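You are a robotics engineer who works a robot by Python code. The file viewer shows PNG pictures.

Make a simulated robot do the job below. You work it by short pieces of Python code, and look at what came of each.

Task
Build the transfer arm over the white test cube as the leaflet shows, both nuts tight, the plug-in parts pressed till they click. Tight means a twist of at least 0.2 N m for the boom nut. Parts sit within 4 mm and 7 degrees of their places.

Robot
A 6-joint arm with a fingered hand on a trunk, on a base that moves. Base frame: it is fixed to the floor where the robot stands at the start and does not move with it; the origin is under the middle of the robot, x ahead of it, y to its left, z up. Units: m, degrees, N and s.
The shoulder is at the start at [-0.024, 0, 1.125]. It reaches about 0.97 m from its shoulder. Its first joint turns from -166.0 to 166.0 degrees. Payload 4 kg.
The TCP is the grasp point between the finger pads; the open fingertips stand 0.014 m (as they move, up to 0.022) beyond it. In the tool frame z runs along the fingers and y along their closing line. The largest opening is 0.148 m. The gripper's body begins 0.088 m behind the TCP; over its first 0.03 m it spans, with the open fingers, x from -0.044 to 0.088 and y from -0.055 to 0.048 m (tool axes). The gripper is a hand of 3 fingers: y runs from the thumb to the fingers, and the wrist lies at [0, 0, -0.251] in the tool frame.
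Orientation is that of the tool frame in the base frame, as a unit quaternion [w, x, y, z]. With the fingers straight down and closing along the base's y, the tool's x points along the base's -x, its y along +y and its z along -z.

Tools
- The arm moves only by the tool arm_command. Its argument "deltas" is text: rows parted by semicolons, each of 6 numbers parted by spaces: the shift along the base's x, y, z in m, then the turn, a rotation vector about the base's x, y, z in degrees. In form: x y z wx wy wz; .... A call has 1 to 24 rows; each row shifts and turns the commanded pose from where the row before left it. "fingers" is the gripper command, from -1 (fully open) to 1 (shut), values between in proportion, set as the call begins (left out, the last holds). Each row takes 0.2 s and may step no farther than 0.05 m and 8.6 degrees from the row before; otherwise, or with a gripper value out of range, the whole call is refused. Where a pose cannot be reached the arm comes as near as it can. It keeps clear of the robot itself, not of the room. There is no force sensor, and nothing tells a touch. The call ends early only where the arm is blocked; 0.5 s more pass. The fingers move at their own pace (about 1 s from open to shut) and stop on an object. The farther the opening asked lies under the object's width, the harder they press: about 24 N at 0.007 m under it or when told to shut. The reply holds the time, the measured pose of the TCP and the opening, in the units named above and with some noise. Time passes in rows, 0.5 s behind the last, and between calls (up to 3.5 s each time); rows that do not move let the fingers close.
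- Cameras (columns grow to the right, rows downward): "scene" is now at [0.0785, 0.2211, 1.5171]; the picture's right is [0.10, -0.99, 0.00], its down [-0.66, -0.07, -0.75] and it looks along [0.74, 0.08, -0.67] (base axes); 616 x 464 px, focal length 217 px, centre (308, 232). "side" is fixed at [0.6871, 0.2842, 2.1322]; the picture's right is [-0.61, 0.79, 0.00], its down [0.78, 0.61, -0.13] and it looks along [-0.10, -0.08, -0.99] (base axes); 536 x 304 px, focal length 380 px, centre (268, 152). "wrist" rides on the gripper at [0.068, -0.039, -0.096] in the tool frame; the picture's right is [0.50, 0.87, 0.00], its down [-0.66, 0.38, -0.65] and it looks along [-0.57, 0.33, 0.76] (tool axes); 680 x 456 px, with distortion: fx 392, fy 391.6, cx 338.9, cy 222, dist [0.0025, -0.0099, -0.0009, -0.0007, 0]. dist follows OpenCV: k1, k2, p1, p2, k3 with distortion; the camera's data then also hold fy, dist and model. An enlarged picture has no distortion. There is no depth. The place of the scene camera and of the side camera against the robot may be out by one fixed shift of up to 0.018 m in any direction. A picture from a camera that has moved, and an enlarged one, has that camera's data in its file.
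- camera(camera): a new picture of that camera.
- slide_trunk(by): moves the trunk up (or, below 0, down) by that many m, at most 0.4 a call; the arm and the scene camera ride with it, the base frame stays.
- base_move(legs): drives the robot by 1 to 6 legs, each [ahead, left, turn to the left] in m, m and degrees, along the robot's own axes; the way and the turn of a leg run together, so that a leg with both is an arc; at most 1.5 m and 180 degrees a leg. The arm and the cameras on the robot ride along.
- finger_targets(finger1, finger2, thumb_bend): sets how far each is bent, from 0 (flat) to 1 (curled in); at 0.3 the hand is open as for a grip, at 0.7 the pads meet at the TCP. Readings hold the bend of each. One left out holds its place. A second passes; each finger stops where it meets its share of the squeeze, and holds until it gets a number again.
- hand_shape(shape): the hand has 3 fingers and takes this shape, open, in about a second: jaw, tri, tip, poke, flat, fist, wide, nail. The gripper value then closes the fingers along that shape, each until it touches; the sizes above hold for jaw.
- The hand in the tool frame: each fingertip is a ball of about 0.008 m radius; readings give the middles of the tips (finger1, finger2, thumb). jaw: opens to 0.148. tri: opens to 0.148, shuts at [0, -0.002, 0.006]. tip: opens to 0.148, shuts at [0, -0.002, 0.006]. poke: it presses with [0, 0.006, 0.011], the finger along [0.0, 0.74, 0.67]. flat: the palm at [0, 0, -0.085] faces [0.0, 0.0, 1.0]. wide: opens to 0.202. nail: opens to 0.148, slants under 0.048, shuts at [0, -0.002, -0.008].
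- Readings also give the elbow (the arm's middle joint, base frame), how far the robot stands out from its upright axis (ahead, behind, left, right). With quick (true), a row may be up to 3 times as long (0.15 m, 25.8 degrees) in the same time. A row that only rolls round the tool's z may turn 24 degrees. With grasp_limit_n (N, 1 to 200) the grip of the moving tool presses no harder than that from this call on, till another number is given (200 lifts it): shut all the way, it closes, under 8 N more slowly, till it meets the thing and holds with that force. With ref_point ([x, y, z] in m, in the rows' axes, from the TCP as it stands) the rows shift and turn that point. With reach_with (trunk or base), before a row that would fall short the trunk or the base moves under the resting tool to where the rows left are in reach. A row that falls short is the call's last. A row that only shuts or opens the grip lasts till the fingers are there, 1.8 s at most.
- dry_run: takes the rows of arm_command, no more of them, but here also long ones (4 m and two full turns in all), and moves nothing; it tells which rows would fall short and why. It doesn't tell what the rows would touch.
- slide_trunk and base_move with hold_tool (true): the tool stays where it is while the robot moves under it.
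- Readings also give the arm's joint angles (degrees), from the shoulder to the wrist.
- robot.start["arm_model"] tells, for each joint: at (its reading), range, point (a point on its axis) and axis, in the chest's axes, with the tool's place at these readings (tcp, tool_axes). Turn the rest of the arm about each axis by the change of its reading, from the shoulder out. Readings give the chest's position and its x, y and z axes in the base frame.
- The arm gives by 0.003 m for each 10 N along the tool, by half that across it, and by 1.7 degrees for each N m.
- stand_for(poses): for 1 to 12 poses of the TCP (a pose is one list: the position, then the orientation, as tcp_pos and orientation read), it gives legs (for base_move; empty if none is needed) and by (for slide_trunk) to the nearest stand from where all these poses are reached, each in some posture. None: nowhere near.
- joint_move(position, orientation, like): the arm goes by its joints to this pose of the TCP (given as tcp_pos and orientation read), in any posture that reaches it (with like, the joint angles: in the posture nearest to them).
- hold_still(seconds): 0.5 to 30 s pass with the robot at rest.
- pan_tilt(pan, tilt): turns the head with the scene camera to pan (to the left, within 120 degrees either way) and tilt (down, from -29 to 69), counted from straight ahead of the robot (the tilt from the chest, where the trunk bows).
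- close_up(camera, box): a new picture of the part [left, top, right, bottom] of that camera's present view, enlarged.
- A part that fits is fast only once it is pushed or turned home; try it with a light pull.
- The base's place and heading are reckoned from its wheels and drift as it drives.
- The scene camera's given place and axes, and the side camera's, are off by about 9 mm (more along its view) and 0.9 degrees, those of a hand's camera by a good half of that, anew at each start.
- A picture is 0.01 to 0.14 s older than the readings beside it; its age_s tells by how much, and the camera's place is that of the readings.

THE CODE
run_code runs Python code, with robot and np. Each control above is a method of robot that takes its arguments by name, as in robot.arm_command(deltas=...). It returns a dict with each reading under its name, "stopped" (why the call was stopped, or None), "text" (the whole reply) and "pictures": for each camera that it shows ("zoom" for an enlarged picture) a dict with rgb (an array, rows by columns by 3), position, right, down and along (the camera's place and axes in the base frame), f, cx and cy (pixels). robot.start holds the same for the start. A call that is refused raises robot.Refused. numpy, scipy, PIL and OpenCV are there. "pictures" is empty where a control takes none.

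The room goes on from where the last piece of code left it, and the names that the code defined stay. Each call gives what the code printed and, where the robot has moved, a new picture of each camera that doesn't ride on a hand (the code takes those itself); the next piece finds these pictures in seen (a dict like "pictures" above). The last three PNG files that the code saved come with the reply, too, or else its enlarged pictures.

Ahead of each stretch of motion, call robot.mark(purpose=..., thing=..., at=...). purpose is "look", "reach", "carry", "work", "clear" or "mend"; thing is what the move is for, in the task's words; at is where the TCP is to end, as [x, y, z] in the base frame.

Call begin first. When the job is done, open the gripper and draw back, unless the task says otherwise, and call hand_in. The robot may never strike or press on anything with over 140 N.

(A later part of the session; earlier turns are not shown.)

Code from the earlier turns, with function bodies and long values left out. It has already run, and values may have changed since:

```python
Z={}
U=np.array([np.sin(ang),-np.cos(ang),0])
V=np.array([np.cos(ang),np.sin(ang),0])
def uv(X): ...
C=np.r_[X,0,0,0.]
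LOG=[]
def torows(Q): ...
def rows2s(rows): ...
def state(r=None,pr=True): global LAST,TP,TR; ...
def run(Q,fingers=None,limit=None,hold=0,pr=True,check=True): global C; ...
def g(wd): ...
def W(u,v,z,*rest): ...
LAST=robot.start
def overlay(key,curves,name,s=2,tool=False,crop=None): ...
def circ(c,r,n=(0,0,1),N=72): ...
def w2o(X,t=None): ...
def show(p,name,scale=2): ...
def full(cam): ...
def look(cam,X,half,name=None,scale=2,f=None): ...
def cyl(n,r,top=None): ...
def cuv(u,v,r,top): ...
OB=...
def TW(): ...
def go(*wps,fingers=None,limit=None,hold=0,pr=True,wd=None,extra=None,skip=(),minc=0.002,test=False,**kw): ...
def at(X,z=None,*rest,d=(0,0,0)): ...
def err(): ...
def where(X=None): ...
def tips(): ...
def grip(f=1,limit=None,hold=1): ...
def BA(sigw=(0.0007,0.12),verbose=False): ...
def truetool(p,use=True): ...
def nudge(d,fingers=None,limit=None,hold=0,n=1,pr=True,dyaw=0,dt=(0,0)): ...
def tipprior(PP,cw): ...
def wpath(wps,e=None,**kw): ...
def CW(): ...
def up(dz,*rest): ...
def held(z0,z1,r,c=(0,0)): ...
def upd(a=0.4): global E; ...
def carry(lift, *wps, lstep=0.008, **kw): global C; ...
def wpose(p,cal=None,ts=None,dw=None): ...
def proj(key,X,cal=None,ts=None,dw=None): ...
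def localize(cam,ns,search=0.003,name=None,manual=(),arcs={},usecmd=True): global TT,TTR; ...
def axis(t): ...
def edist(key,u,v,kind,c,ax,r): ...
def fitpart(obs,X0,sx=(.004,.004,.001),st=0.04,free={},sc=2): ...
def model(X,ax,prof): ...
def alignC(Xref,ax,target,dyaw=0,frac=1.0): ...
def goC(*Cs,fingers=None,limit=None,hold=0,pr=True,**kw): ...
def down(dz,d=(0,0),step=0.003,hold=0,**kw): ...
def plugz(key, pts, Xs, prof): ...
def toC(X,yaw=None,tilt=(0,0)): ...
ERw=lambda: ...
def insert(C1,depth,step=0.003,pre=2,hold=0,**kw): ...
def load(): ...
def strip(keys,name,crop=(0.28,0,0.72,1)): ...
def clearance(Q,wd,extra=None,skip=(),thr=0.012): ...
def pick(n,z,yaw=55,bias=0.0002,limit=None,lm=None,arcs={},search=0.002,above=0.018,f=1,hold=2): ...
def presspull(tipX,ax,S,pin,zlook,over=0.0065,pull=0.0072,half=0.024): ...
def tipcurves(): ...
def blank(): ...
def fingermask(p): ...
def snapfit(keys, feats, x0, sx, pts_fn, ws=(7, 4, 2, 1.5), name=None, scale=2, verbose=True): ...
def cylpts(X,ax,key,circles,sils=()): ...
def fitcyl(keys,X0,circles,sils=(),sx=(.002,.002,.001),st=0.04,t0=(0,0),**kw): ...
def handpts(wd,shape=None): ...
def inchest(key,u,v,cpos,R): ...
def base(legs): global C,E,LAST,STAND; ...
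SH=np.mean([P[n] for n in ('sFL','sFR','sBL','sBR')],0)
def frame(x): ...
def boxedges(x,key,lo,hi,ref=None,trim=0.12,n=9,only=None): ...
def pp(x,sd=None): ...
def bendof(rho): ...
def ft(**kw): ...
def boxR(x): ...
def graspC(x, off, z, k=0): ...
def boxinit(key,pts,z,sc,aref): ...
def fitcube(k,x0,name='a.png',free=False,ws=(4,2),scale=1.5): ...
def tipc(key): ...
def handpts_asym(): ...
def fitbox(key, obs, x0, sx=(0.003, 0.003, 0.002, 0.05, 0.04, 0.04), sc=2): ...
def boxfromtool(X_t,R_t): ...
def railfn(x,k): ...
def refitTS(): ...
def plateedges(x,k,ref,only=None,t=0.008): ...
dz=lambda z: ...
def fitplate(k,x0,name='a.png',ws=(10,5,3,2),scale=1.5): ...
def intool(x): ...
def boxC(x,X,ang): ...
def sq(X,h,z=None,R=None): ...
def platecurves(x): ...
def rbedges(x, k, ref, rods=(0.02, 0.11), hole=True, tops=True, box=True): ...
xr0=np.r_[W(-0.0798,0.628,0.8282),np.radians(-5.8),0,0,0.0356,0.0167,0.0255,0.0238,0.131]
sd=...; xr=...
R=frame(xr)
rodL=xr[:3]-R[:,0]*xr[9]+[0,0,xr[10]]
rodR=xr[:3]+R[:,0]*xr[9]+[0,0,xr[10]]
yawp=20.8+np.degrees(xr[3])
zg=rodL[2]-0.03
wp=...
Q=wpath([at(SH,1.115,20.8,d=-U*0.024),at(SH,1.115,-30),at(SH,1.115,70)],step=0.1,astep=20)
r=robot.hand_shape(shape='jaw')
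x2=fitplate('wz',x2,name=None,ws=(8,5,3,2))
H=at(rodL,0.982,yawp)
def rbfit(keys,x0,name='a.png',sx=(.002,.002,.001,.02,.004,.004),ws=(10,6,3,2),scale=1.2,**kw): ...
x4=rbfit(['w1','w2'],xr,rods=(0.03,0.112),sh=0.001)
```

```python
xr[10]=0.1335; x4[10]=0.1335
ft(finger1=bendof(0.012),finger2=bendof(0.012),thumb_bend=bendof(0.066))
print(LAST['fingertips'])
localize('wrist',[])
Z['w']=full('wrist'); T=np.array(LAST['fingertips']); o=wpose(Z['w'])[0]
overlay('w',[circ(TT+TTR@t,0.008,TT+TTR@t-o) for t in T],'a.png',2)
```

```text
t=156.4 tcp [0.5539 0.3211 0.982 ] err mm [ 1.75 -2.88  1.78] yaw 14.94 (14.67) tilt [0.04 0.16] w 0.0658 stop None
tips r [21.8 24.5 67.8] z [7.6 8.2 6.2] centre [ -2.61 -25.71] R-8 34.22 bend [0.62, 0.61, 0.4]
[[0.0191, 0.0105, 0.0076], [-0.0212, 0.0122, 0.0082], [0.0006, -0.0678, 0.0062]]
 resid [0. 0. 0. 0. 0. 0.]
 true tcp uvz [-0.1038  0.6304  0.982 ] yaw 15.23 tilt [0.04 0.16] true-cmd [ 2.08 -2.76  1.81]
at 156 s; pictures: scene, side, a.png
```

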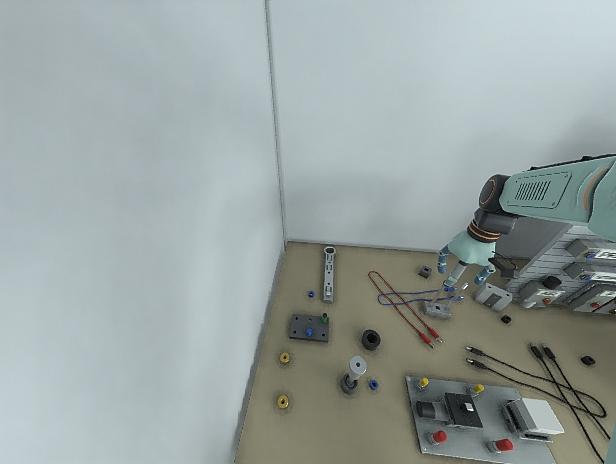

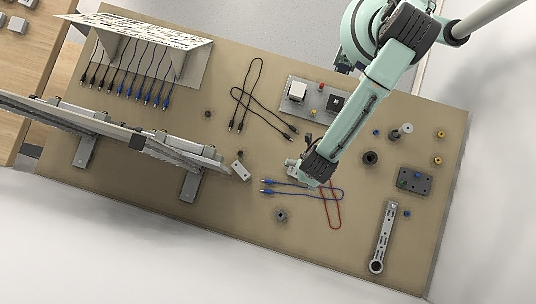

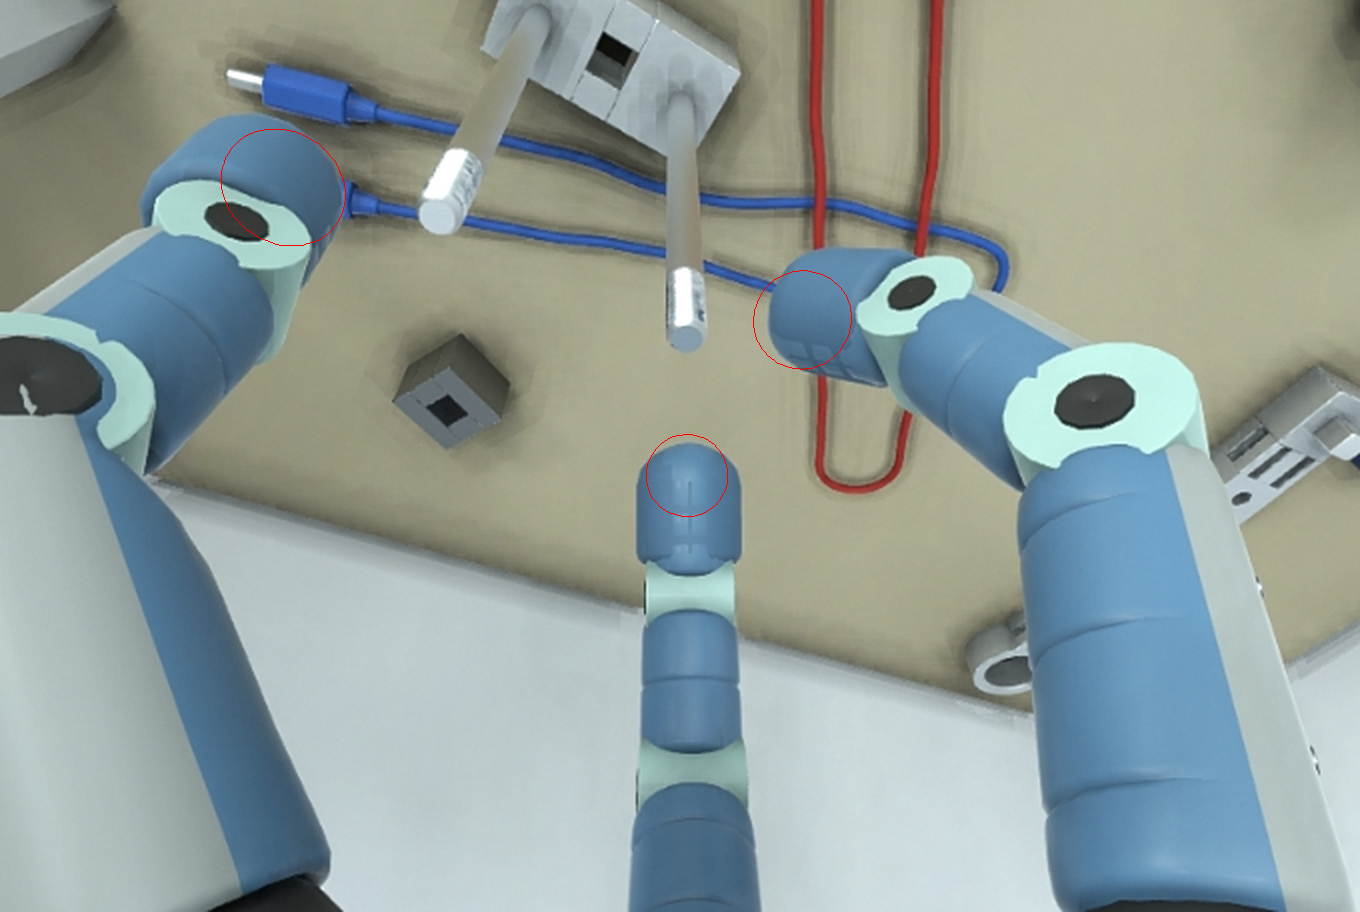

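```python
R=frame(x4); rL=x4[:3]+R@[-x4[9],0,x4[10]-0.025]
C1=toC(at(rL,x4[2]+x4[10]-0.020,d=-R[:,0]*0.003),20.8+np.degrees(x4[3]))
print(C1-C)
C0=C1.copy(); C0[2]=C[2]-0.002
run(np.array([C,C0,C0+(C1-C0)*0.25,C0+(C1-C0)*0.6,C0+(C1-C0)*0.88,C1])); tips()
localize('wrist',[])
Z['w2']=look('wrist',xr[:3],0.04); Z['w']=full('wrist'); show('w','b.png',2)
x4=rbfit(['w2'],x4,rods=(0.02,0.08),tops=False)
for s in (-1,1): print(np.round(TTR.T@(x4[:3]+frame(x4)@[s*x4[9],0,x4[10]-0.026]-TT)*1e3,2))
```

```text
[-0.0006  0.0027 -0.0397 -0.1586 -0.0403 -0.159 ]
t=157.8 tcp [0.5546 0.323  0.9418] err mm [ 3.03 -3.65  1.27] yaw 14.91 (14.51) tilt [0.14 0.18] w 0.0605 stop None
tips r [13.8 12.9 67.8] z [5.8 5.7 6.2] centre [  1.79 -29.76] R-8 30.06 bend [0.67, 0.67, 0.4]
 resid [0. 0. 0. 0. 0. 0.]
 true tcp uvz [-0.1059  0.6308  0.9413] yaw 15.20 tilt [0.14 0.18] true-cmd [ 2.33 -3.3   0.84]
 snap n [99] median px 0.31
 uvz [-0.0801  0.6283  0.8283] ang -5.66 lean [-0.07 -0.13] rest [ 35.85  16.91  25.15  23.92 133.5 ] sd [0.11 0.08 0.38] [0.24 0.08 0.14]
[ 0.21 -1.95  5.54]
[  0.26 -49.79   5.34]
at 158 s; pictures: scene, side, b.png, a.png
```

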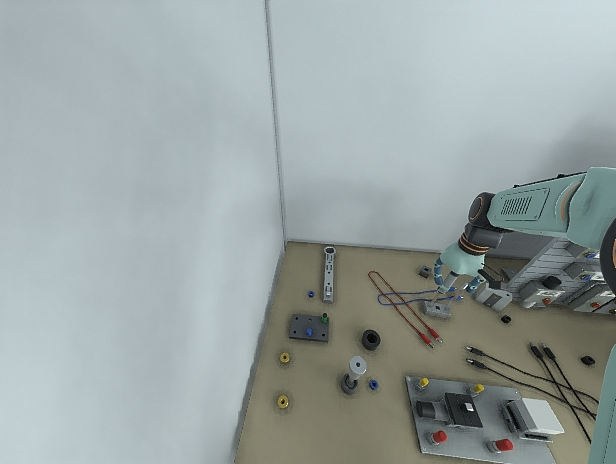

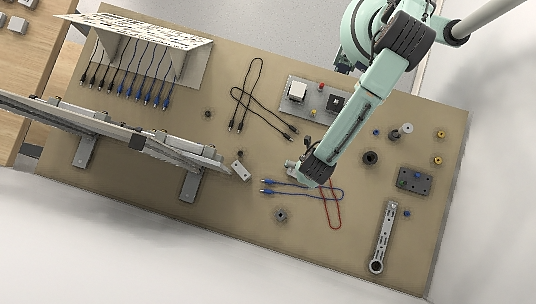

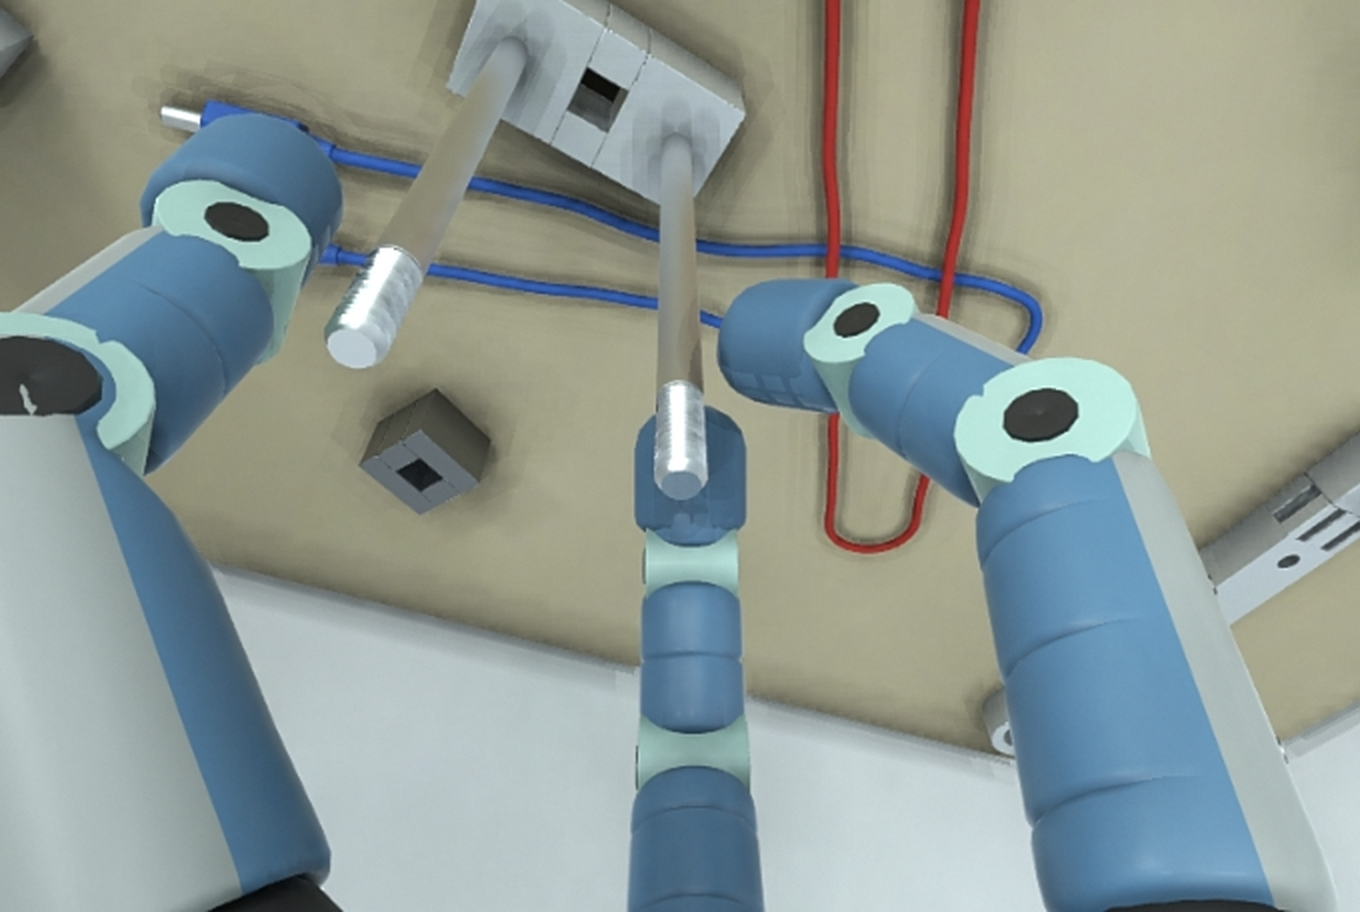

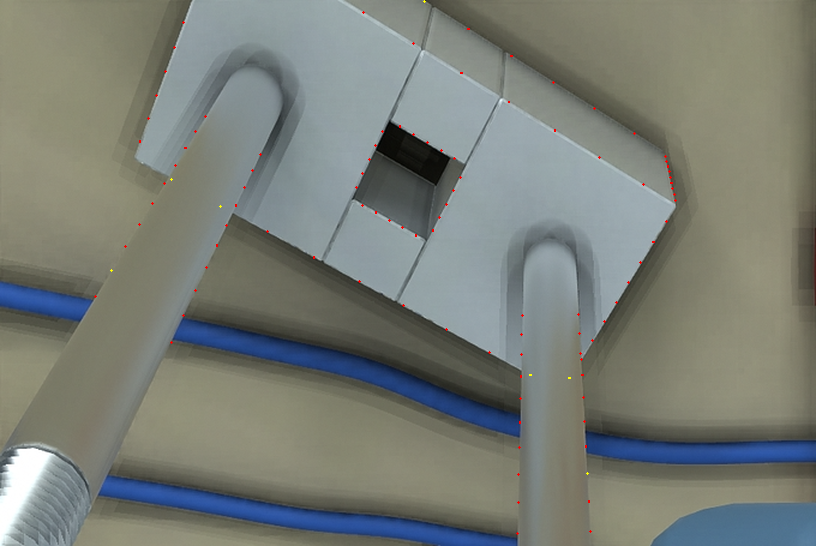

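```python
ft(finger1=0.71,finger2=0.71,thumb_bend=bendof(0.052))
localize('wrist',[])
Z['w2']=look('wrist',xr[:3],0.04); Z['w']=full('wrist'); show('w','b.png',2)
x5=rbfit(['w2'],x4,rods=(0.02,0.08),tops=False,sx=(.002,.002,.001,.02,.03,.03))
for s in (-1,1): print(np.round(TTR.T@(x5[:3]+frame(x5)@[s*x5[9],0,x5[10]-0.026]-TT)*1e3,2))
```

```text
t=159.1 tcp [0.5545 0.3229 0.9421] err mm [ 2.89 -3.73  1.65] yaw 14.88 (14.51) tilt [0.11 0.16] w 0.0138 stop None
tips r [ 6.4  6.7 31.3] z [1.8 2.5 3.2] centre [ -1.53 -16.81] R-8 6.51 bend [0.73, 0.72, 0.54]
 resid [ 0.  0. -0.  0.  0.  0.]
 true tcp uvz [-0.1059  0.6307  0.9416] yaw 15.17 tilt [0.11 0.17] true-cmd [ 2.26 -3.38  1.06]
 snap n [39] median px 0.49
 uvz [-0.0816  0.6295  0.8297] ang -4.47 lean [1.01 1.21] rest [ 35.85  16.91  25.15  23.92 133.5 ] sd [0.19 0.11 0.57] [0.39 0.13 0.33]
[-3.11 -2.02  4.04]
[ -4.06 -49.85   4.68]
at 159 s; pictures: scene, side, b.png, a.png
```

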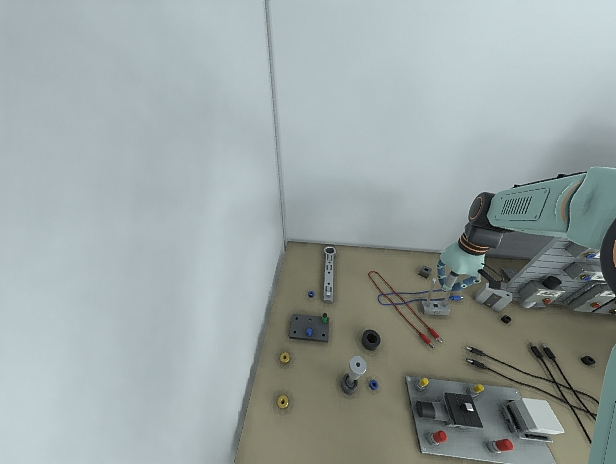

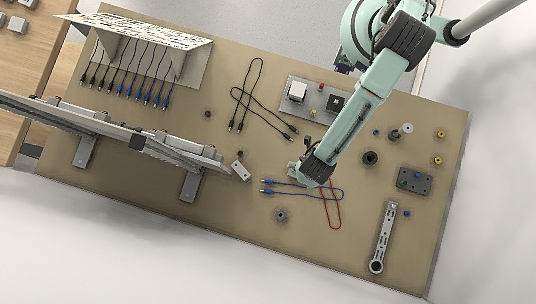

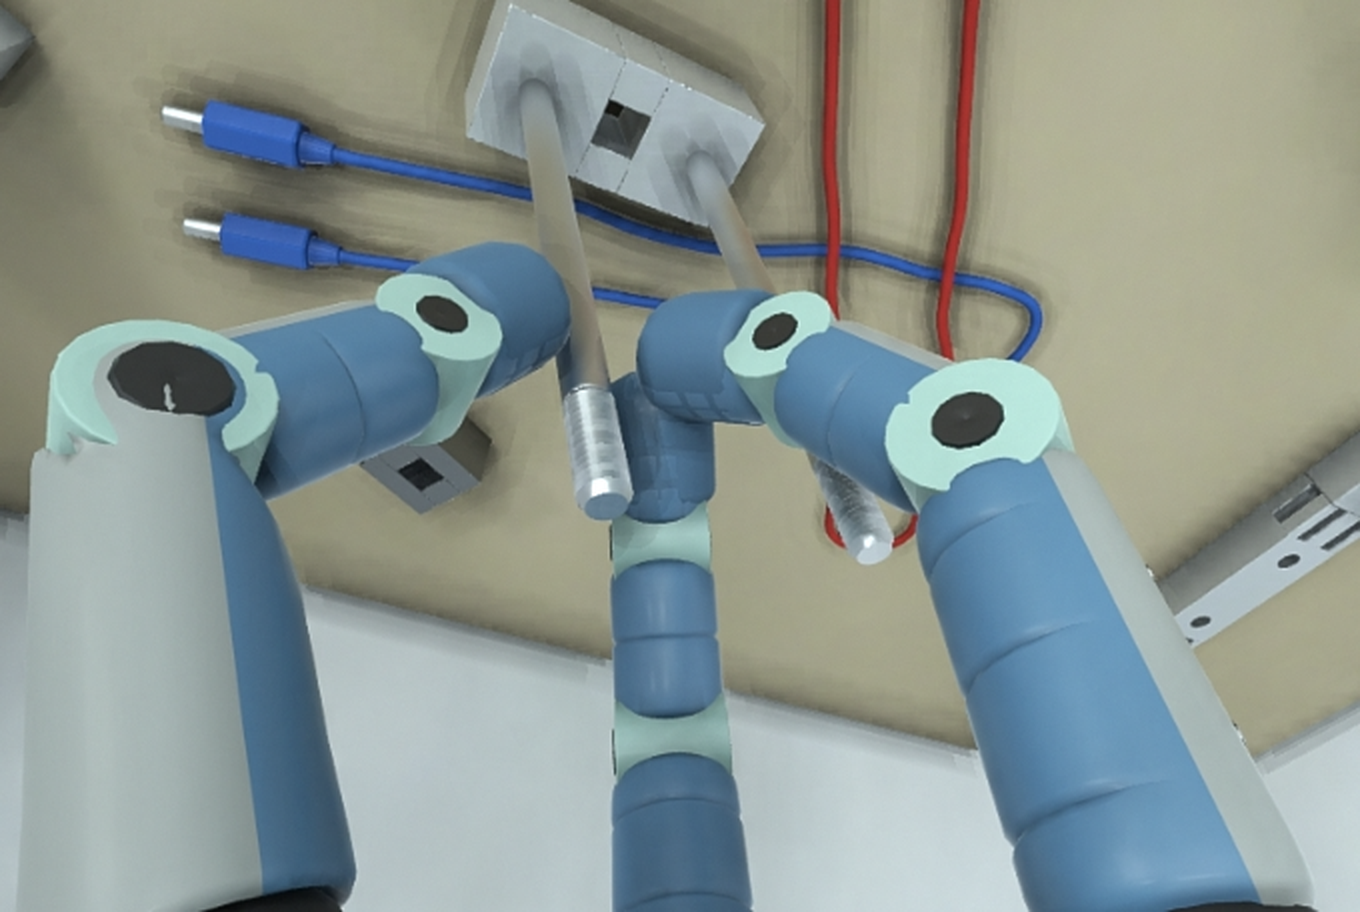

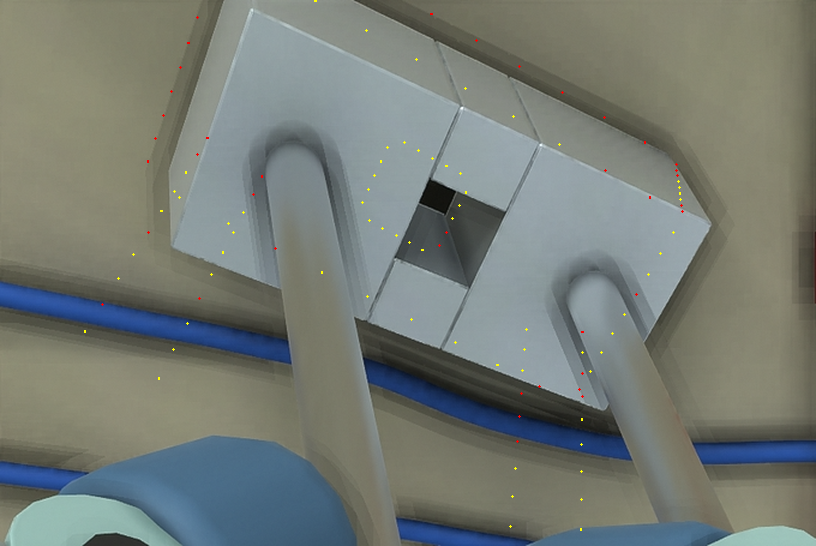

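```python
r=robot.camera(camera='wrist'); print(r['text'])
Z['w']=full('wrist'); show('w','a.png',2)
Z['s']=look('scene',at(xr[:3],0.89),0.10,'b.png',2)
Z['w2']=look('wrist',xr[:3],0.045,'c.png',2)
```

```text
taken
at 159 s; pictures: a.png, b.png, c.png
```

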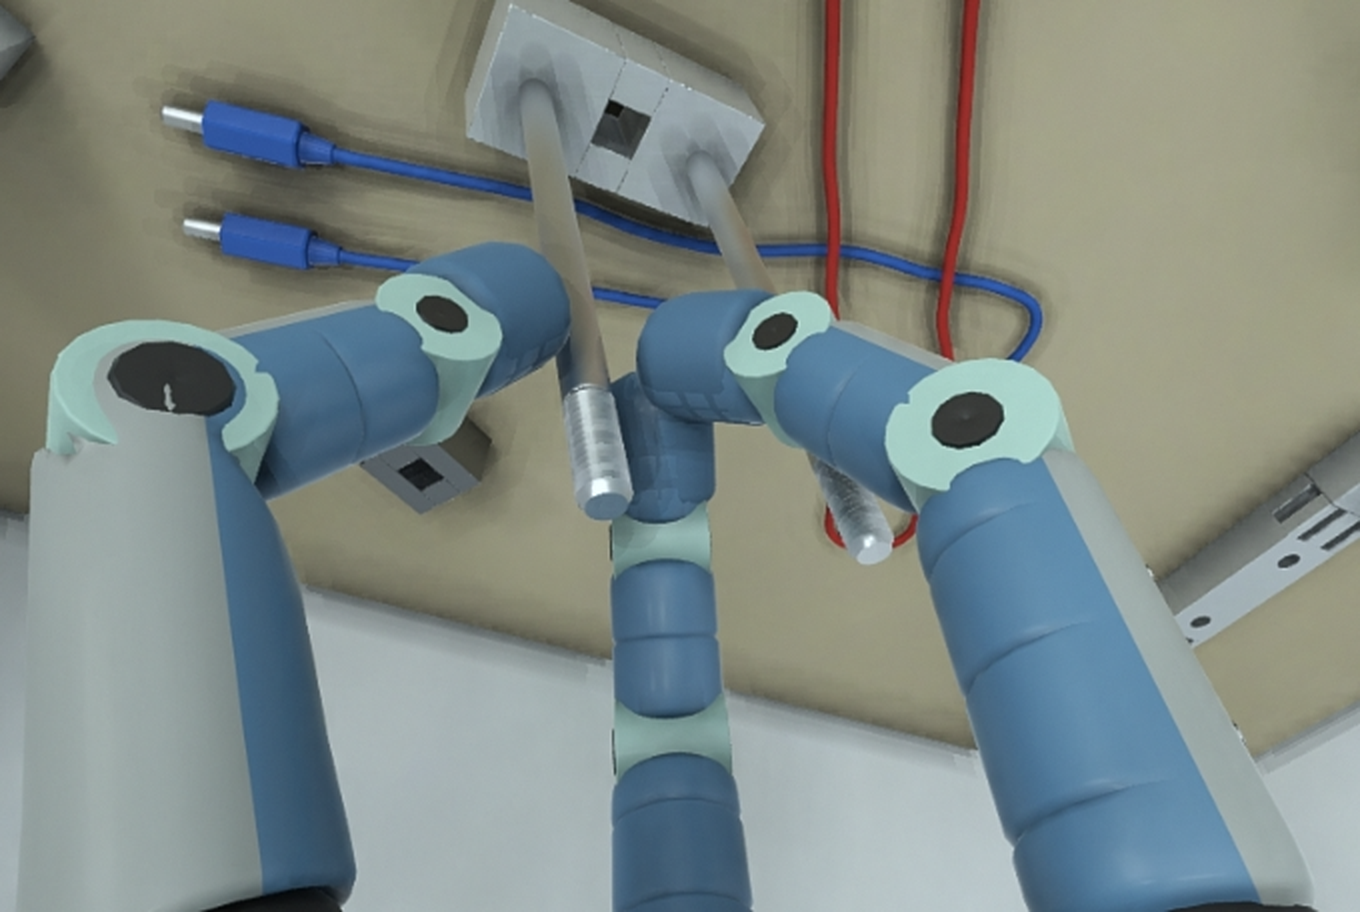

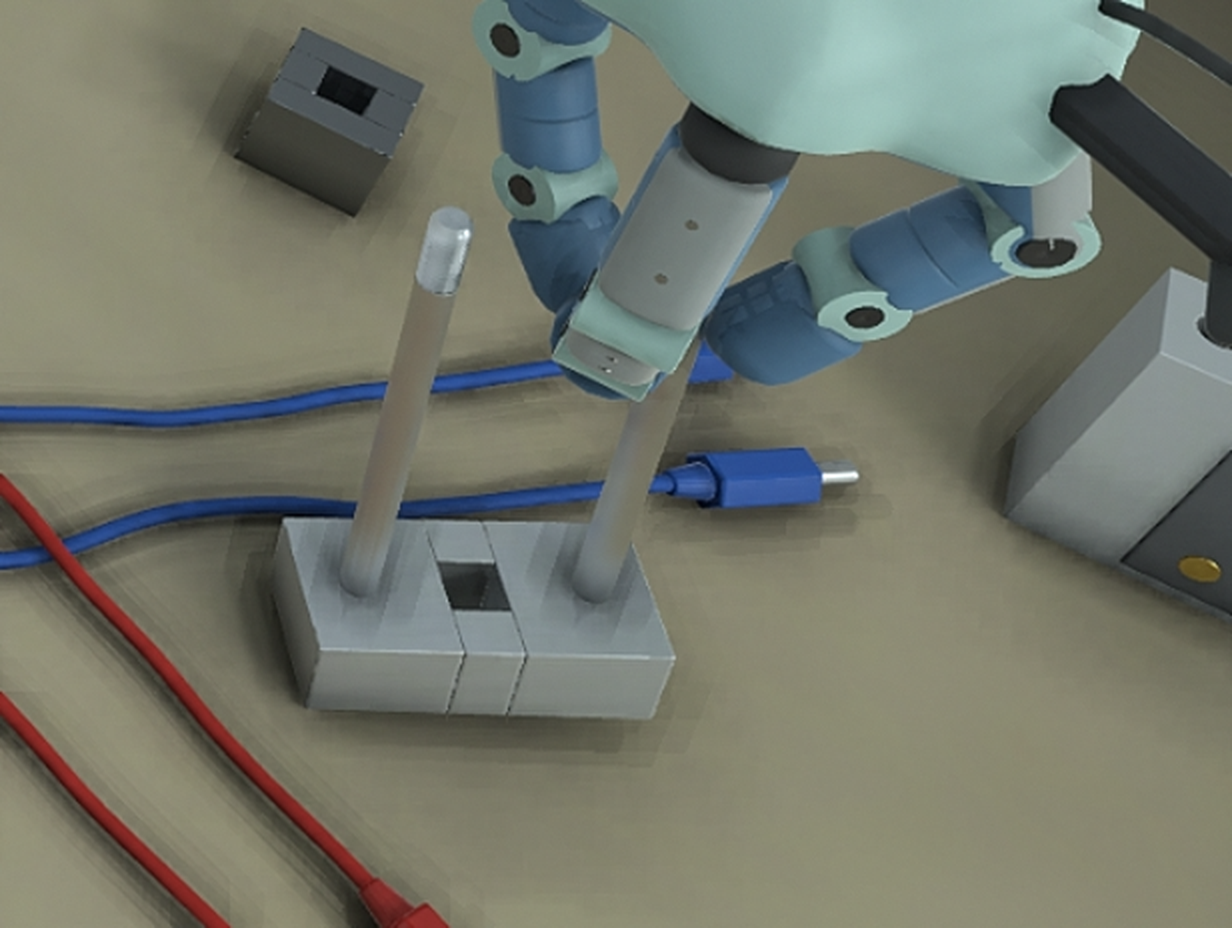

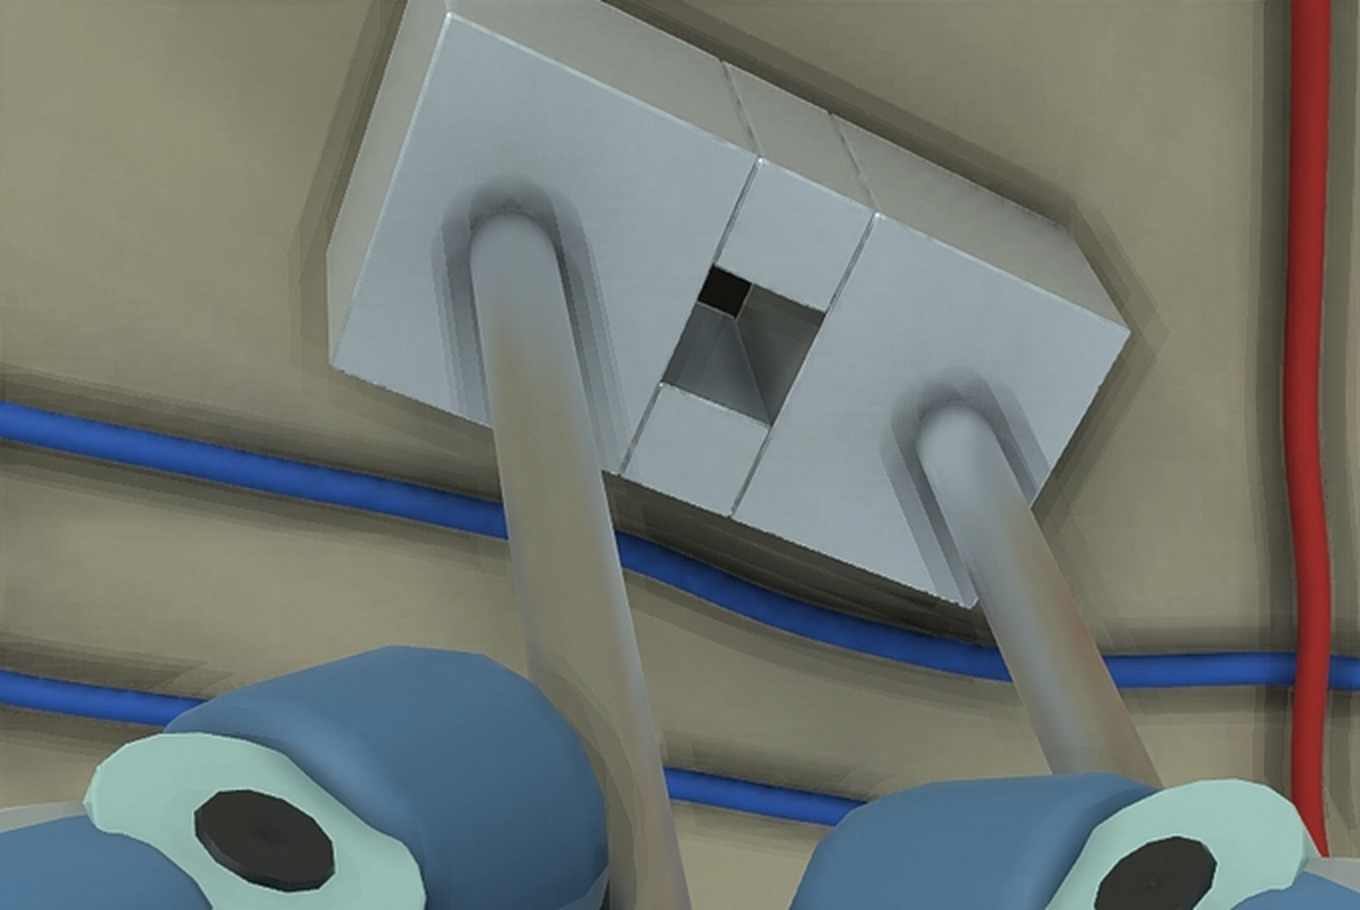

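```python
a,b,t,s_,h=35.85,16.91,25.15,23.92,133.5
obs=[(449,13,(a,-b,0),None),(1131,331,(-a,-b,0),None),(332,367,(a,b,0),None),(975,607,(-a,b,0),None),(1069,227,(-a,-b,-t),None),(327,255,(a,b,-t),None),
     (602,497,(s_,0,h),None,'w'),(874,547,(-s_,0,h),None,'w'),(452,222,(-s_,0,h),None,'s'),(318,650,(-a,-b,0),None,'s'),(675,657,(a,-b,0),None,'s'),(282,518,(-a,b,0),None,'s')]
x5=np.r_[fitbox('w2',obs,x4,sx=(.02,.02,.02,.2,.3,.3)),x4[6:]]
R=frame(x5)
for s in (-1,1):
    for hh in (0.1335,0.12,0.105): print(s,hh,np.round(TTR.T@(x5[:3]+R@[s*x5[9],0,hh]-TT)*1e3,2))
for sa in (-1,1):
    for sb in (-1,1): print('bottom',sa,sb,uv(x5[:3]+R@[sa*x5[6],sb*x5[7],-x5[8]]))
print(LAST['text'])
T=np.array(LAST['fingertips']); o=wpose(Z['w'])[0]
overlay('w',[circ(TT+TTR@t,0.008,TT+TTR@t-o) for t in T],'a.png',2)
for l in LOG:
    if l[9]=='fingers': print(l[0],l[5],l[6],np.round(np.array(l[7])*1e3,1).tolist())
```

```text
uvz [-0.088   0.6304  0.8347] ang -2.61 lean [-12.16   0.27] rest [] sd [0.11 0.09 0.22] [0.12 0.08 0.09]
 resid [-0.   0.4  0.3  0.3 -0.7  0.  -0.6 -0.9  0.3 -1.1 -0.8 -0.2 -1.   0.5  0.6  0.9  0.2  1.3  0.7  1.3 -0.5  0.3  1.3  1.3 -0.   0.8 -1.1  2.1 -0.6  0.8] in tool [ -1.69 -18.14 106.75]
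-1 0.1335 [  1.93  33.19 -18.73]
-1 0.12 [ 1.68 30.36 -5.53]
-1 0.105 [ 1.41 27.22  9.13]
1 0.1335 [ -0.47 -13.52 -28.79]
1 0.12 [ -0.71 -16.35 -15.59]
1 0.105 [ -0.99 -19.5   -0.93]
bottom -1 -1 [-0.1185  0.615   0.8026]
bottom -1 1 [-0.117   0.6488  0.8028]
bottom 1 -1 [-0.0485  0.6118  0.8175]
bottom 1 1 [-0.0469  0.6456  0.8177]
clock: 159.1
tcp_pos: [0.5534, 0.3227, 0.9399]
orientation: [-0.001, -0.129, 0.992, 0.001]
width: 0.0138
shape: fingers
bend: [0.73, 0.72, 0.54]
fingertips: [[0.0051, -0.0039, 0.0018], [-0.006, -0.003, 0.0025], [-0.0007, -0.0313, 0.0032]]
joint angles: [14.8, 25.7, 0.0, 89.5, 3.0, 55.6, -100.9]
elbow: [0.2504, 0.2978, 1.3557]
trunk travel left (down, up): [-0.225, 0.092]
robot x, y, heading: [0.0358, 0.2745, 20.4]
stands out: [0.554, 0.302, 0.33, 0.26]
chest position: [-0.0213, 0.2528, 1.0784]
chest axes: [[0.9246, 0.3416, -0.1684], [-0.3465, 0.938, 0.0001], [0.158, 0.0583, 0.9857]]
head pan, tilt: [6.0, 41.8]
95.9 0.0736 [0.54, 0.54, 0.41] [[30.3, 17.3, 9.1], [-30.6, 18.0, 8.2], [0.4, -65.3, 6.2]]
99.3 0.0684 [0.58, 0.58, 0.42] [[26.4, 15.8, 6.4], [-25.8, 14.1, 6.1], [0.5, -64.3, 6.1]]
100.5 0.0684 [0.58, 0.58, 0.42] [[26.4, 15.8, 6.4], [-25.8, 14.1, 6.1], [0.5, -64.3, 6.1]]
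101.5 0.0482 [0.6, 0.6, 0.51] [[20.3, 15.5, 7.4], [-19.5, 16.0, 7.8], [0.1, -43.6, 7.3]]
106.8 0.0474 [0.61, 0.61, 0.51] [[19.0, 15.3, 6.5], [-19.5, 14.9, 6.7], [0.2, -44.2, 6.3]]
107.8 0.0474 [0.61, 0.61, 0.51] [[19.0, 15.3, 6.5], [-19.5, 14.9, 6.7], [0.2, -44.2, 6.3]]
108.8 0.0474 [0.61, 0.61, 0.51] [[19.0, 15.3, 6.5], [-19.5, 14.9, 6.7], [-0.4, -44.5, 6.4]]
156.4 0.0658 [0.62, 0.61, 0.4] [[19.1, 10.5, 7.6], [-21.2, 12.2, 8.2], [0.6, -67.8, 6.2]]
157.8 0.0605 [0.67, 0.67, 0.4] [[12.0, 6.9, 5.8], [-11.5, 5.9, 5.7], [0.6, -67.8, 6.2]]
159.1 0.0138 [0.73, 0.72, 0.54] [[5.1, -3.9, 1.8], [-6.0, -3.0, 2.5], [-0.7, -31.3, 3.2]]
at 159 s; pictures: a.png
```

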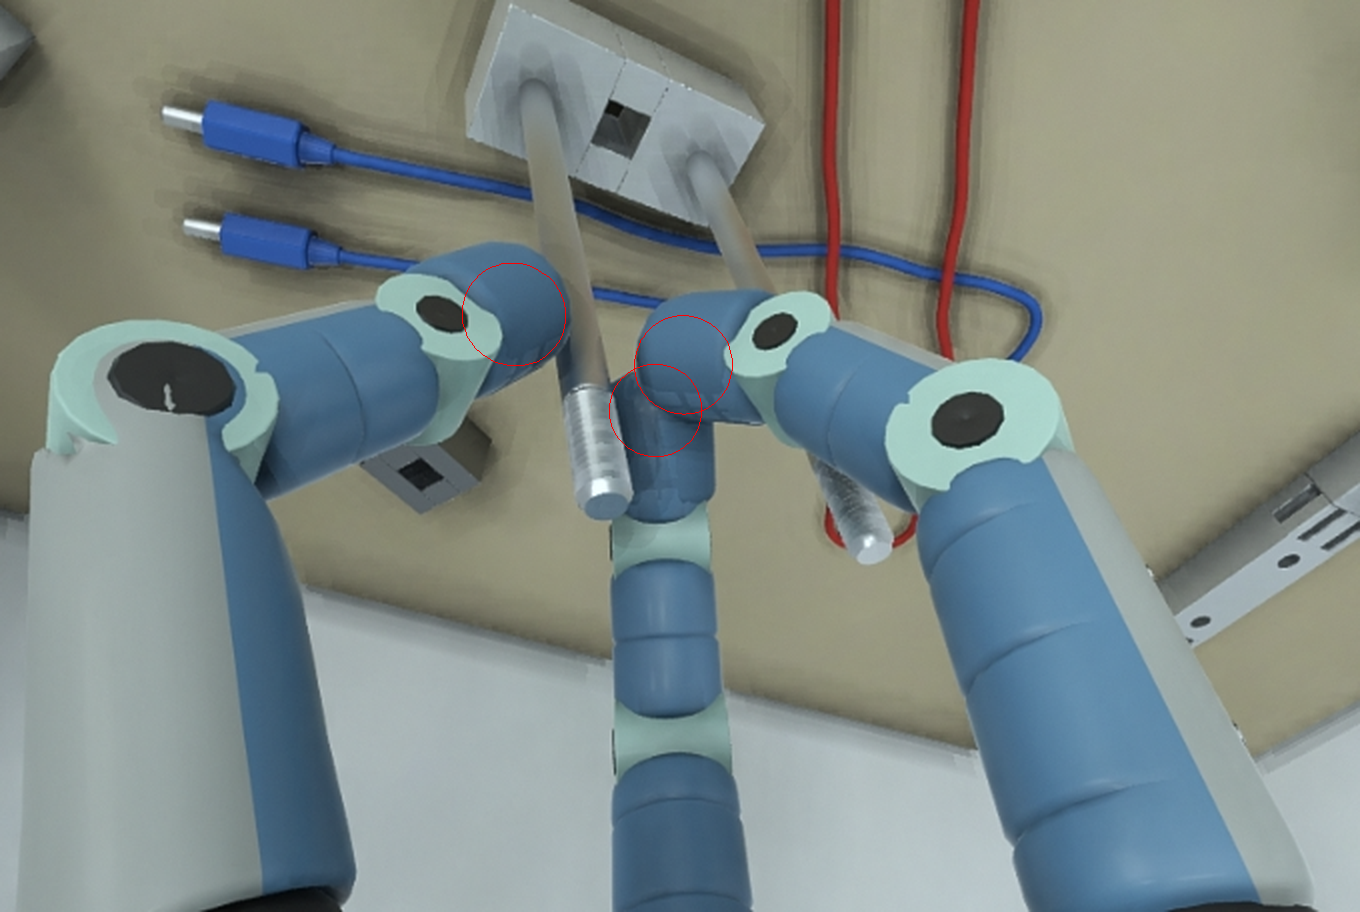

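```python
robot.mark(purpose='mend',thing='rod block',at=[float(a) for a in C[:3]])
ft(finger1=bendof(0.023),finger2=bendof(0.023))
Z['w']=full('wrist'); show('w','a.png',1.5)
```

```text
t=160.4 tcp [0.5545 0.3228 0.9423] err mm [ 2.92 -3.85  1.76] yaw 14.87 (14.51) tilt [0.11 0.15] w 0.0477 stop None
tips r [24.7 25.8 46. ] z [5.7 6.2 6.8] centre [ -0.43 -12.5 ] R-8 25.5 bend [0.61, 0.61, 0.49]
at 160 s; pictures: scene, side, a.png
```

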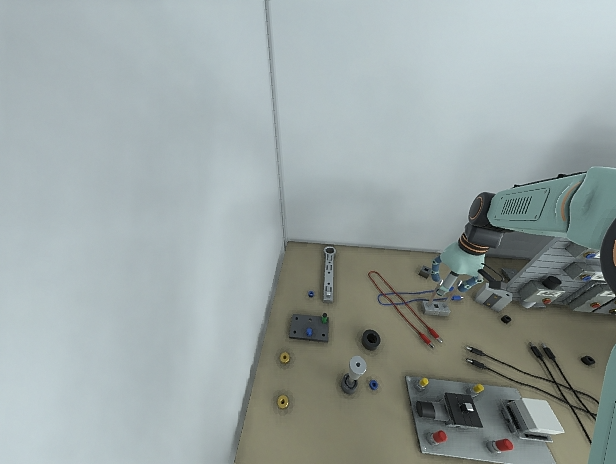

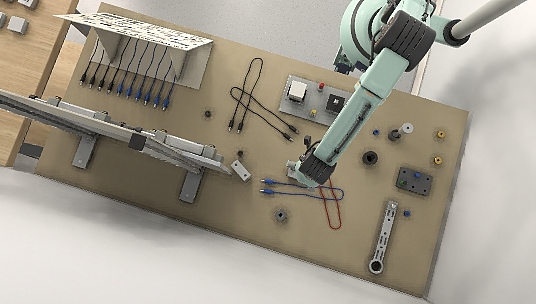

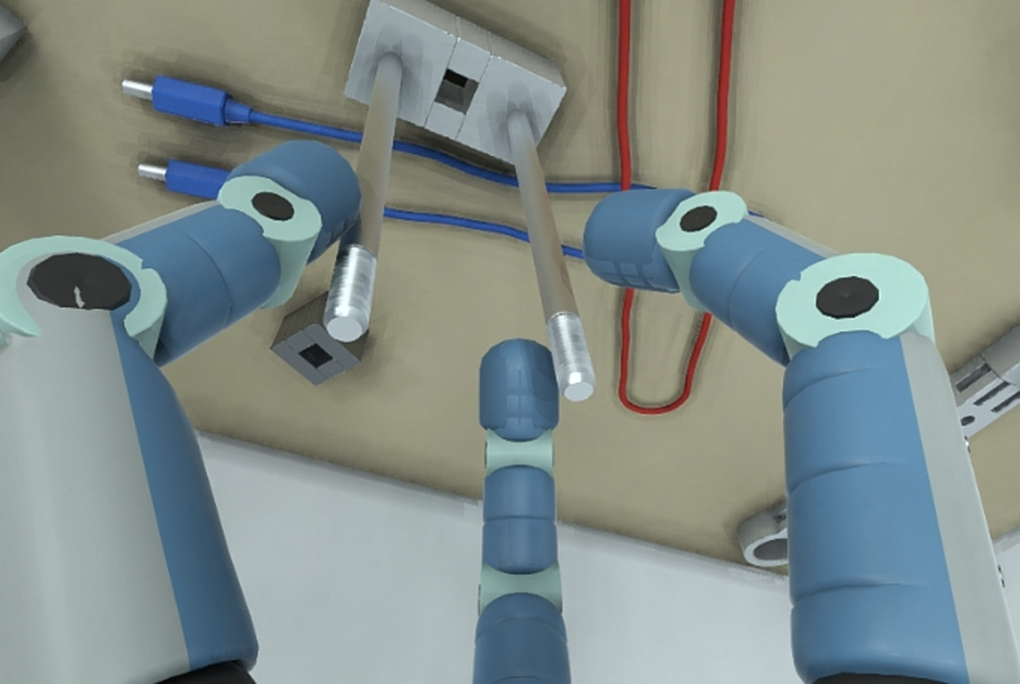

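```python
ft(thumb_bend=bendof(0.074))
localize('wrist',[])
Z['w2']=look('wrist',xr[:3],0.04); Z['w']=full('wrist'); show('w','b.png',1.5)
x0=x4.copy(); x0[:3]=W(-0.082,0.6303,0.8283); x0[3]=np.radians(-2.6)
x5=rbfit(['w2'],x0,rods=(0.02,0.08),tops=False,sx=(.002,.002,.001,.03,.004,.004),ws=(14,8,4,2))
for s in (-1,1): print(np.round(TTR.T@(x5[:3]+frame(x5)@[s*x5[9],0,x5[10]-0.026]-TT)*1e3,2))
```

```text
t=161.6 tcp [0.5546 0.3231 0.9421] err mm [ 2.98 -3.56  1.59] yaw 14.90 (14.51) tilt [0.14 0.16] w 0.0784 stop None
tips r [24.7 24.4 78.3] z [5.7 5.8 6. ] centre [  0.47 -30.17] R-8 40.13 bend [0.61, 0.61, 0.35]
 resid [ 0. -0. -0.  0.  0.  0.]
 true tcp uvz [-0.106   0.6308  0.9415] yaw 15.18 tilt [0.14 0.16] true-cmd [ 2.31 -3.28  1.01]
 snap n [104] median px 0.26
 uvz [-0.082   0.6314  0.8282] ang -0.95 lean [-0.06 -0.15] rest [ 35.85  16.91  25.15  23.92 133.5 ] sd [0.1  0.07 0.33] [0.21 0.07 0.13]
[-0.69  0.14  5.87]
[ -4.58 -47.55   5.67]
at 162 s; pictures: scene, side, b.png, a.png
```

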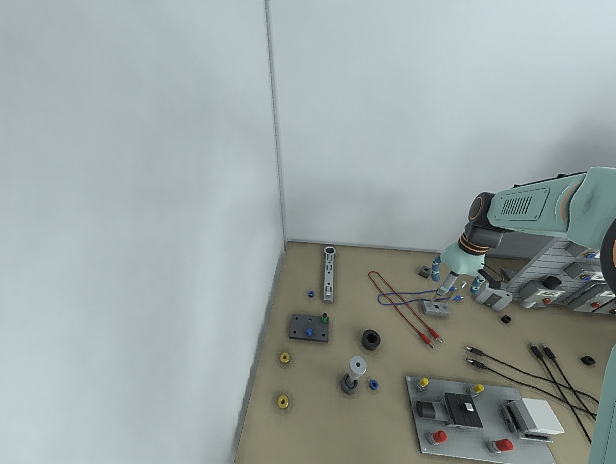

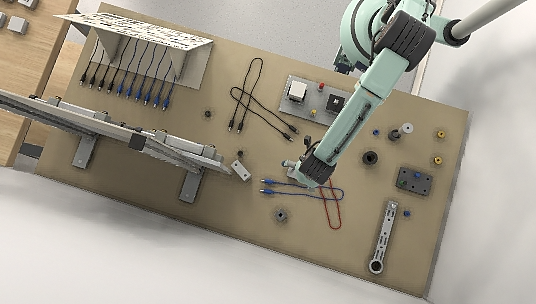

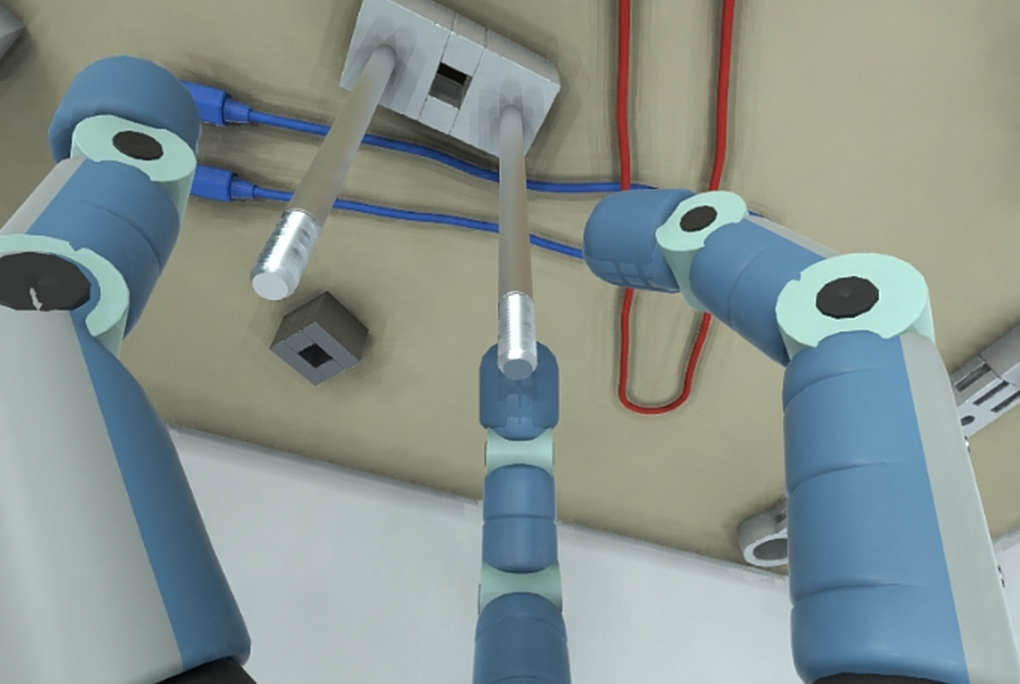

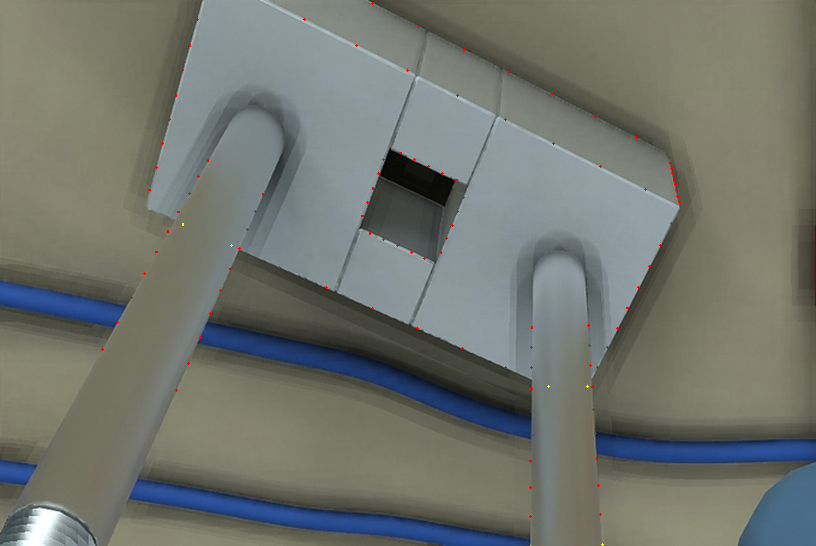

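```python
R=frame(x5); rL=x5[:3]+R@[-x5[9],0,x5[10]-0.026]
C1=toC(at(rL,TT[2]-0.002,d=-R[:,0]*0.009),20.8+np.degrees(x5[3]))
run(np.array([C,C+(C1-C)*0.6,C1]),limit=12)
ft(finger1=0.70,finger2=0.70); print(LAST['fingertips'])
localize('wrist',[])
Z['w2']=look('wrist',xr[:3],0.04); Z['w']=full('wrist'); show('w','b.png',1.5)
x5=rbfit(['w2'],x5,rods=(0.02,0.07),tops=False,sx=(.002,.002,.001,.03,.01,.01))
for s in (-1,1): print(np.round(TTR.T@(x5[:3]+frame(x5)@[s*x5[9],0,x5[10]-0.028]-TT)*1e3,2))
```

```text
t=162.4 tcp [0.552  0.3314 0.9395] err mm [ 2.82 -4.07  1.03] yaw 19.45 (19.18) tilt [-0.06 -0.32] w 0.0805 stop None
t=163.7 tcp [0.5521 0.3313 0.9397] err mm [ 2.87 -4.19  1.24] yaw 19.41 (19.18) tilt [-0.05 -0.33] w 0.0724 stop None
tips r [13.6 12.7 79.8] z [7.3 6.9 5.8] centre [  3.54 -35.8 ] R-8 36.17 bend [0.67, 0.67, 0.34]
[[0.0112, 0.0077, 0.0073], [-0.0113, 0.0058, 0.0069], [-0.0003, -0.0798, 0.0058]]
 resid [0. 0. 0. 0. 0. 0.]
 true tcp uvz [-0.1146  0.6313  0.9399] yaw 19.70 tilt [-0.05 -0.33] true-cmd [ 2.17 -3.8   1.43]
 snap n [101] median px 0.28
 uvz [-0.0819  0.6313  0.8288] ang -0.88 lean [ 0.06 -0.12] rest [ 35.85  16.91  25.15  23.92 133.5 ] sd [0.11 0.08 0.38] [0.26 0.08 0.17]
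[-0.21 -8.91  5.61]
[ -0.39 -56.76   5.8 ]
at 164 s; pictures: scene, side, b.png, a.png
```

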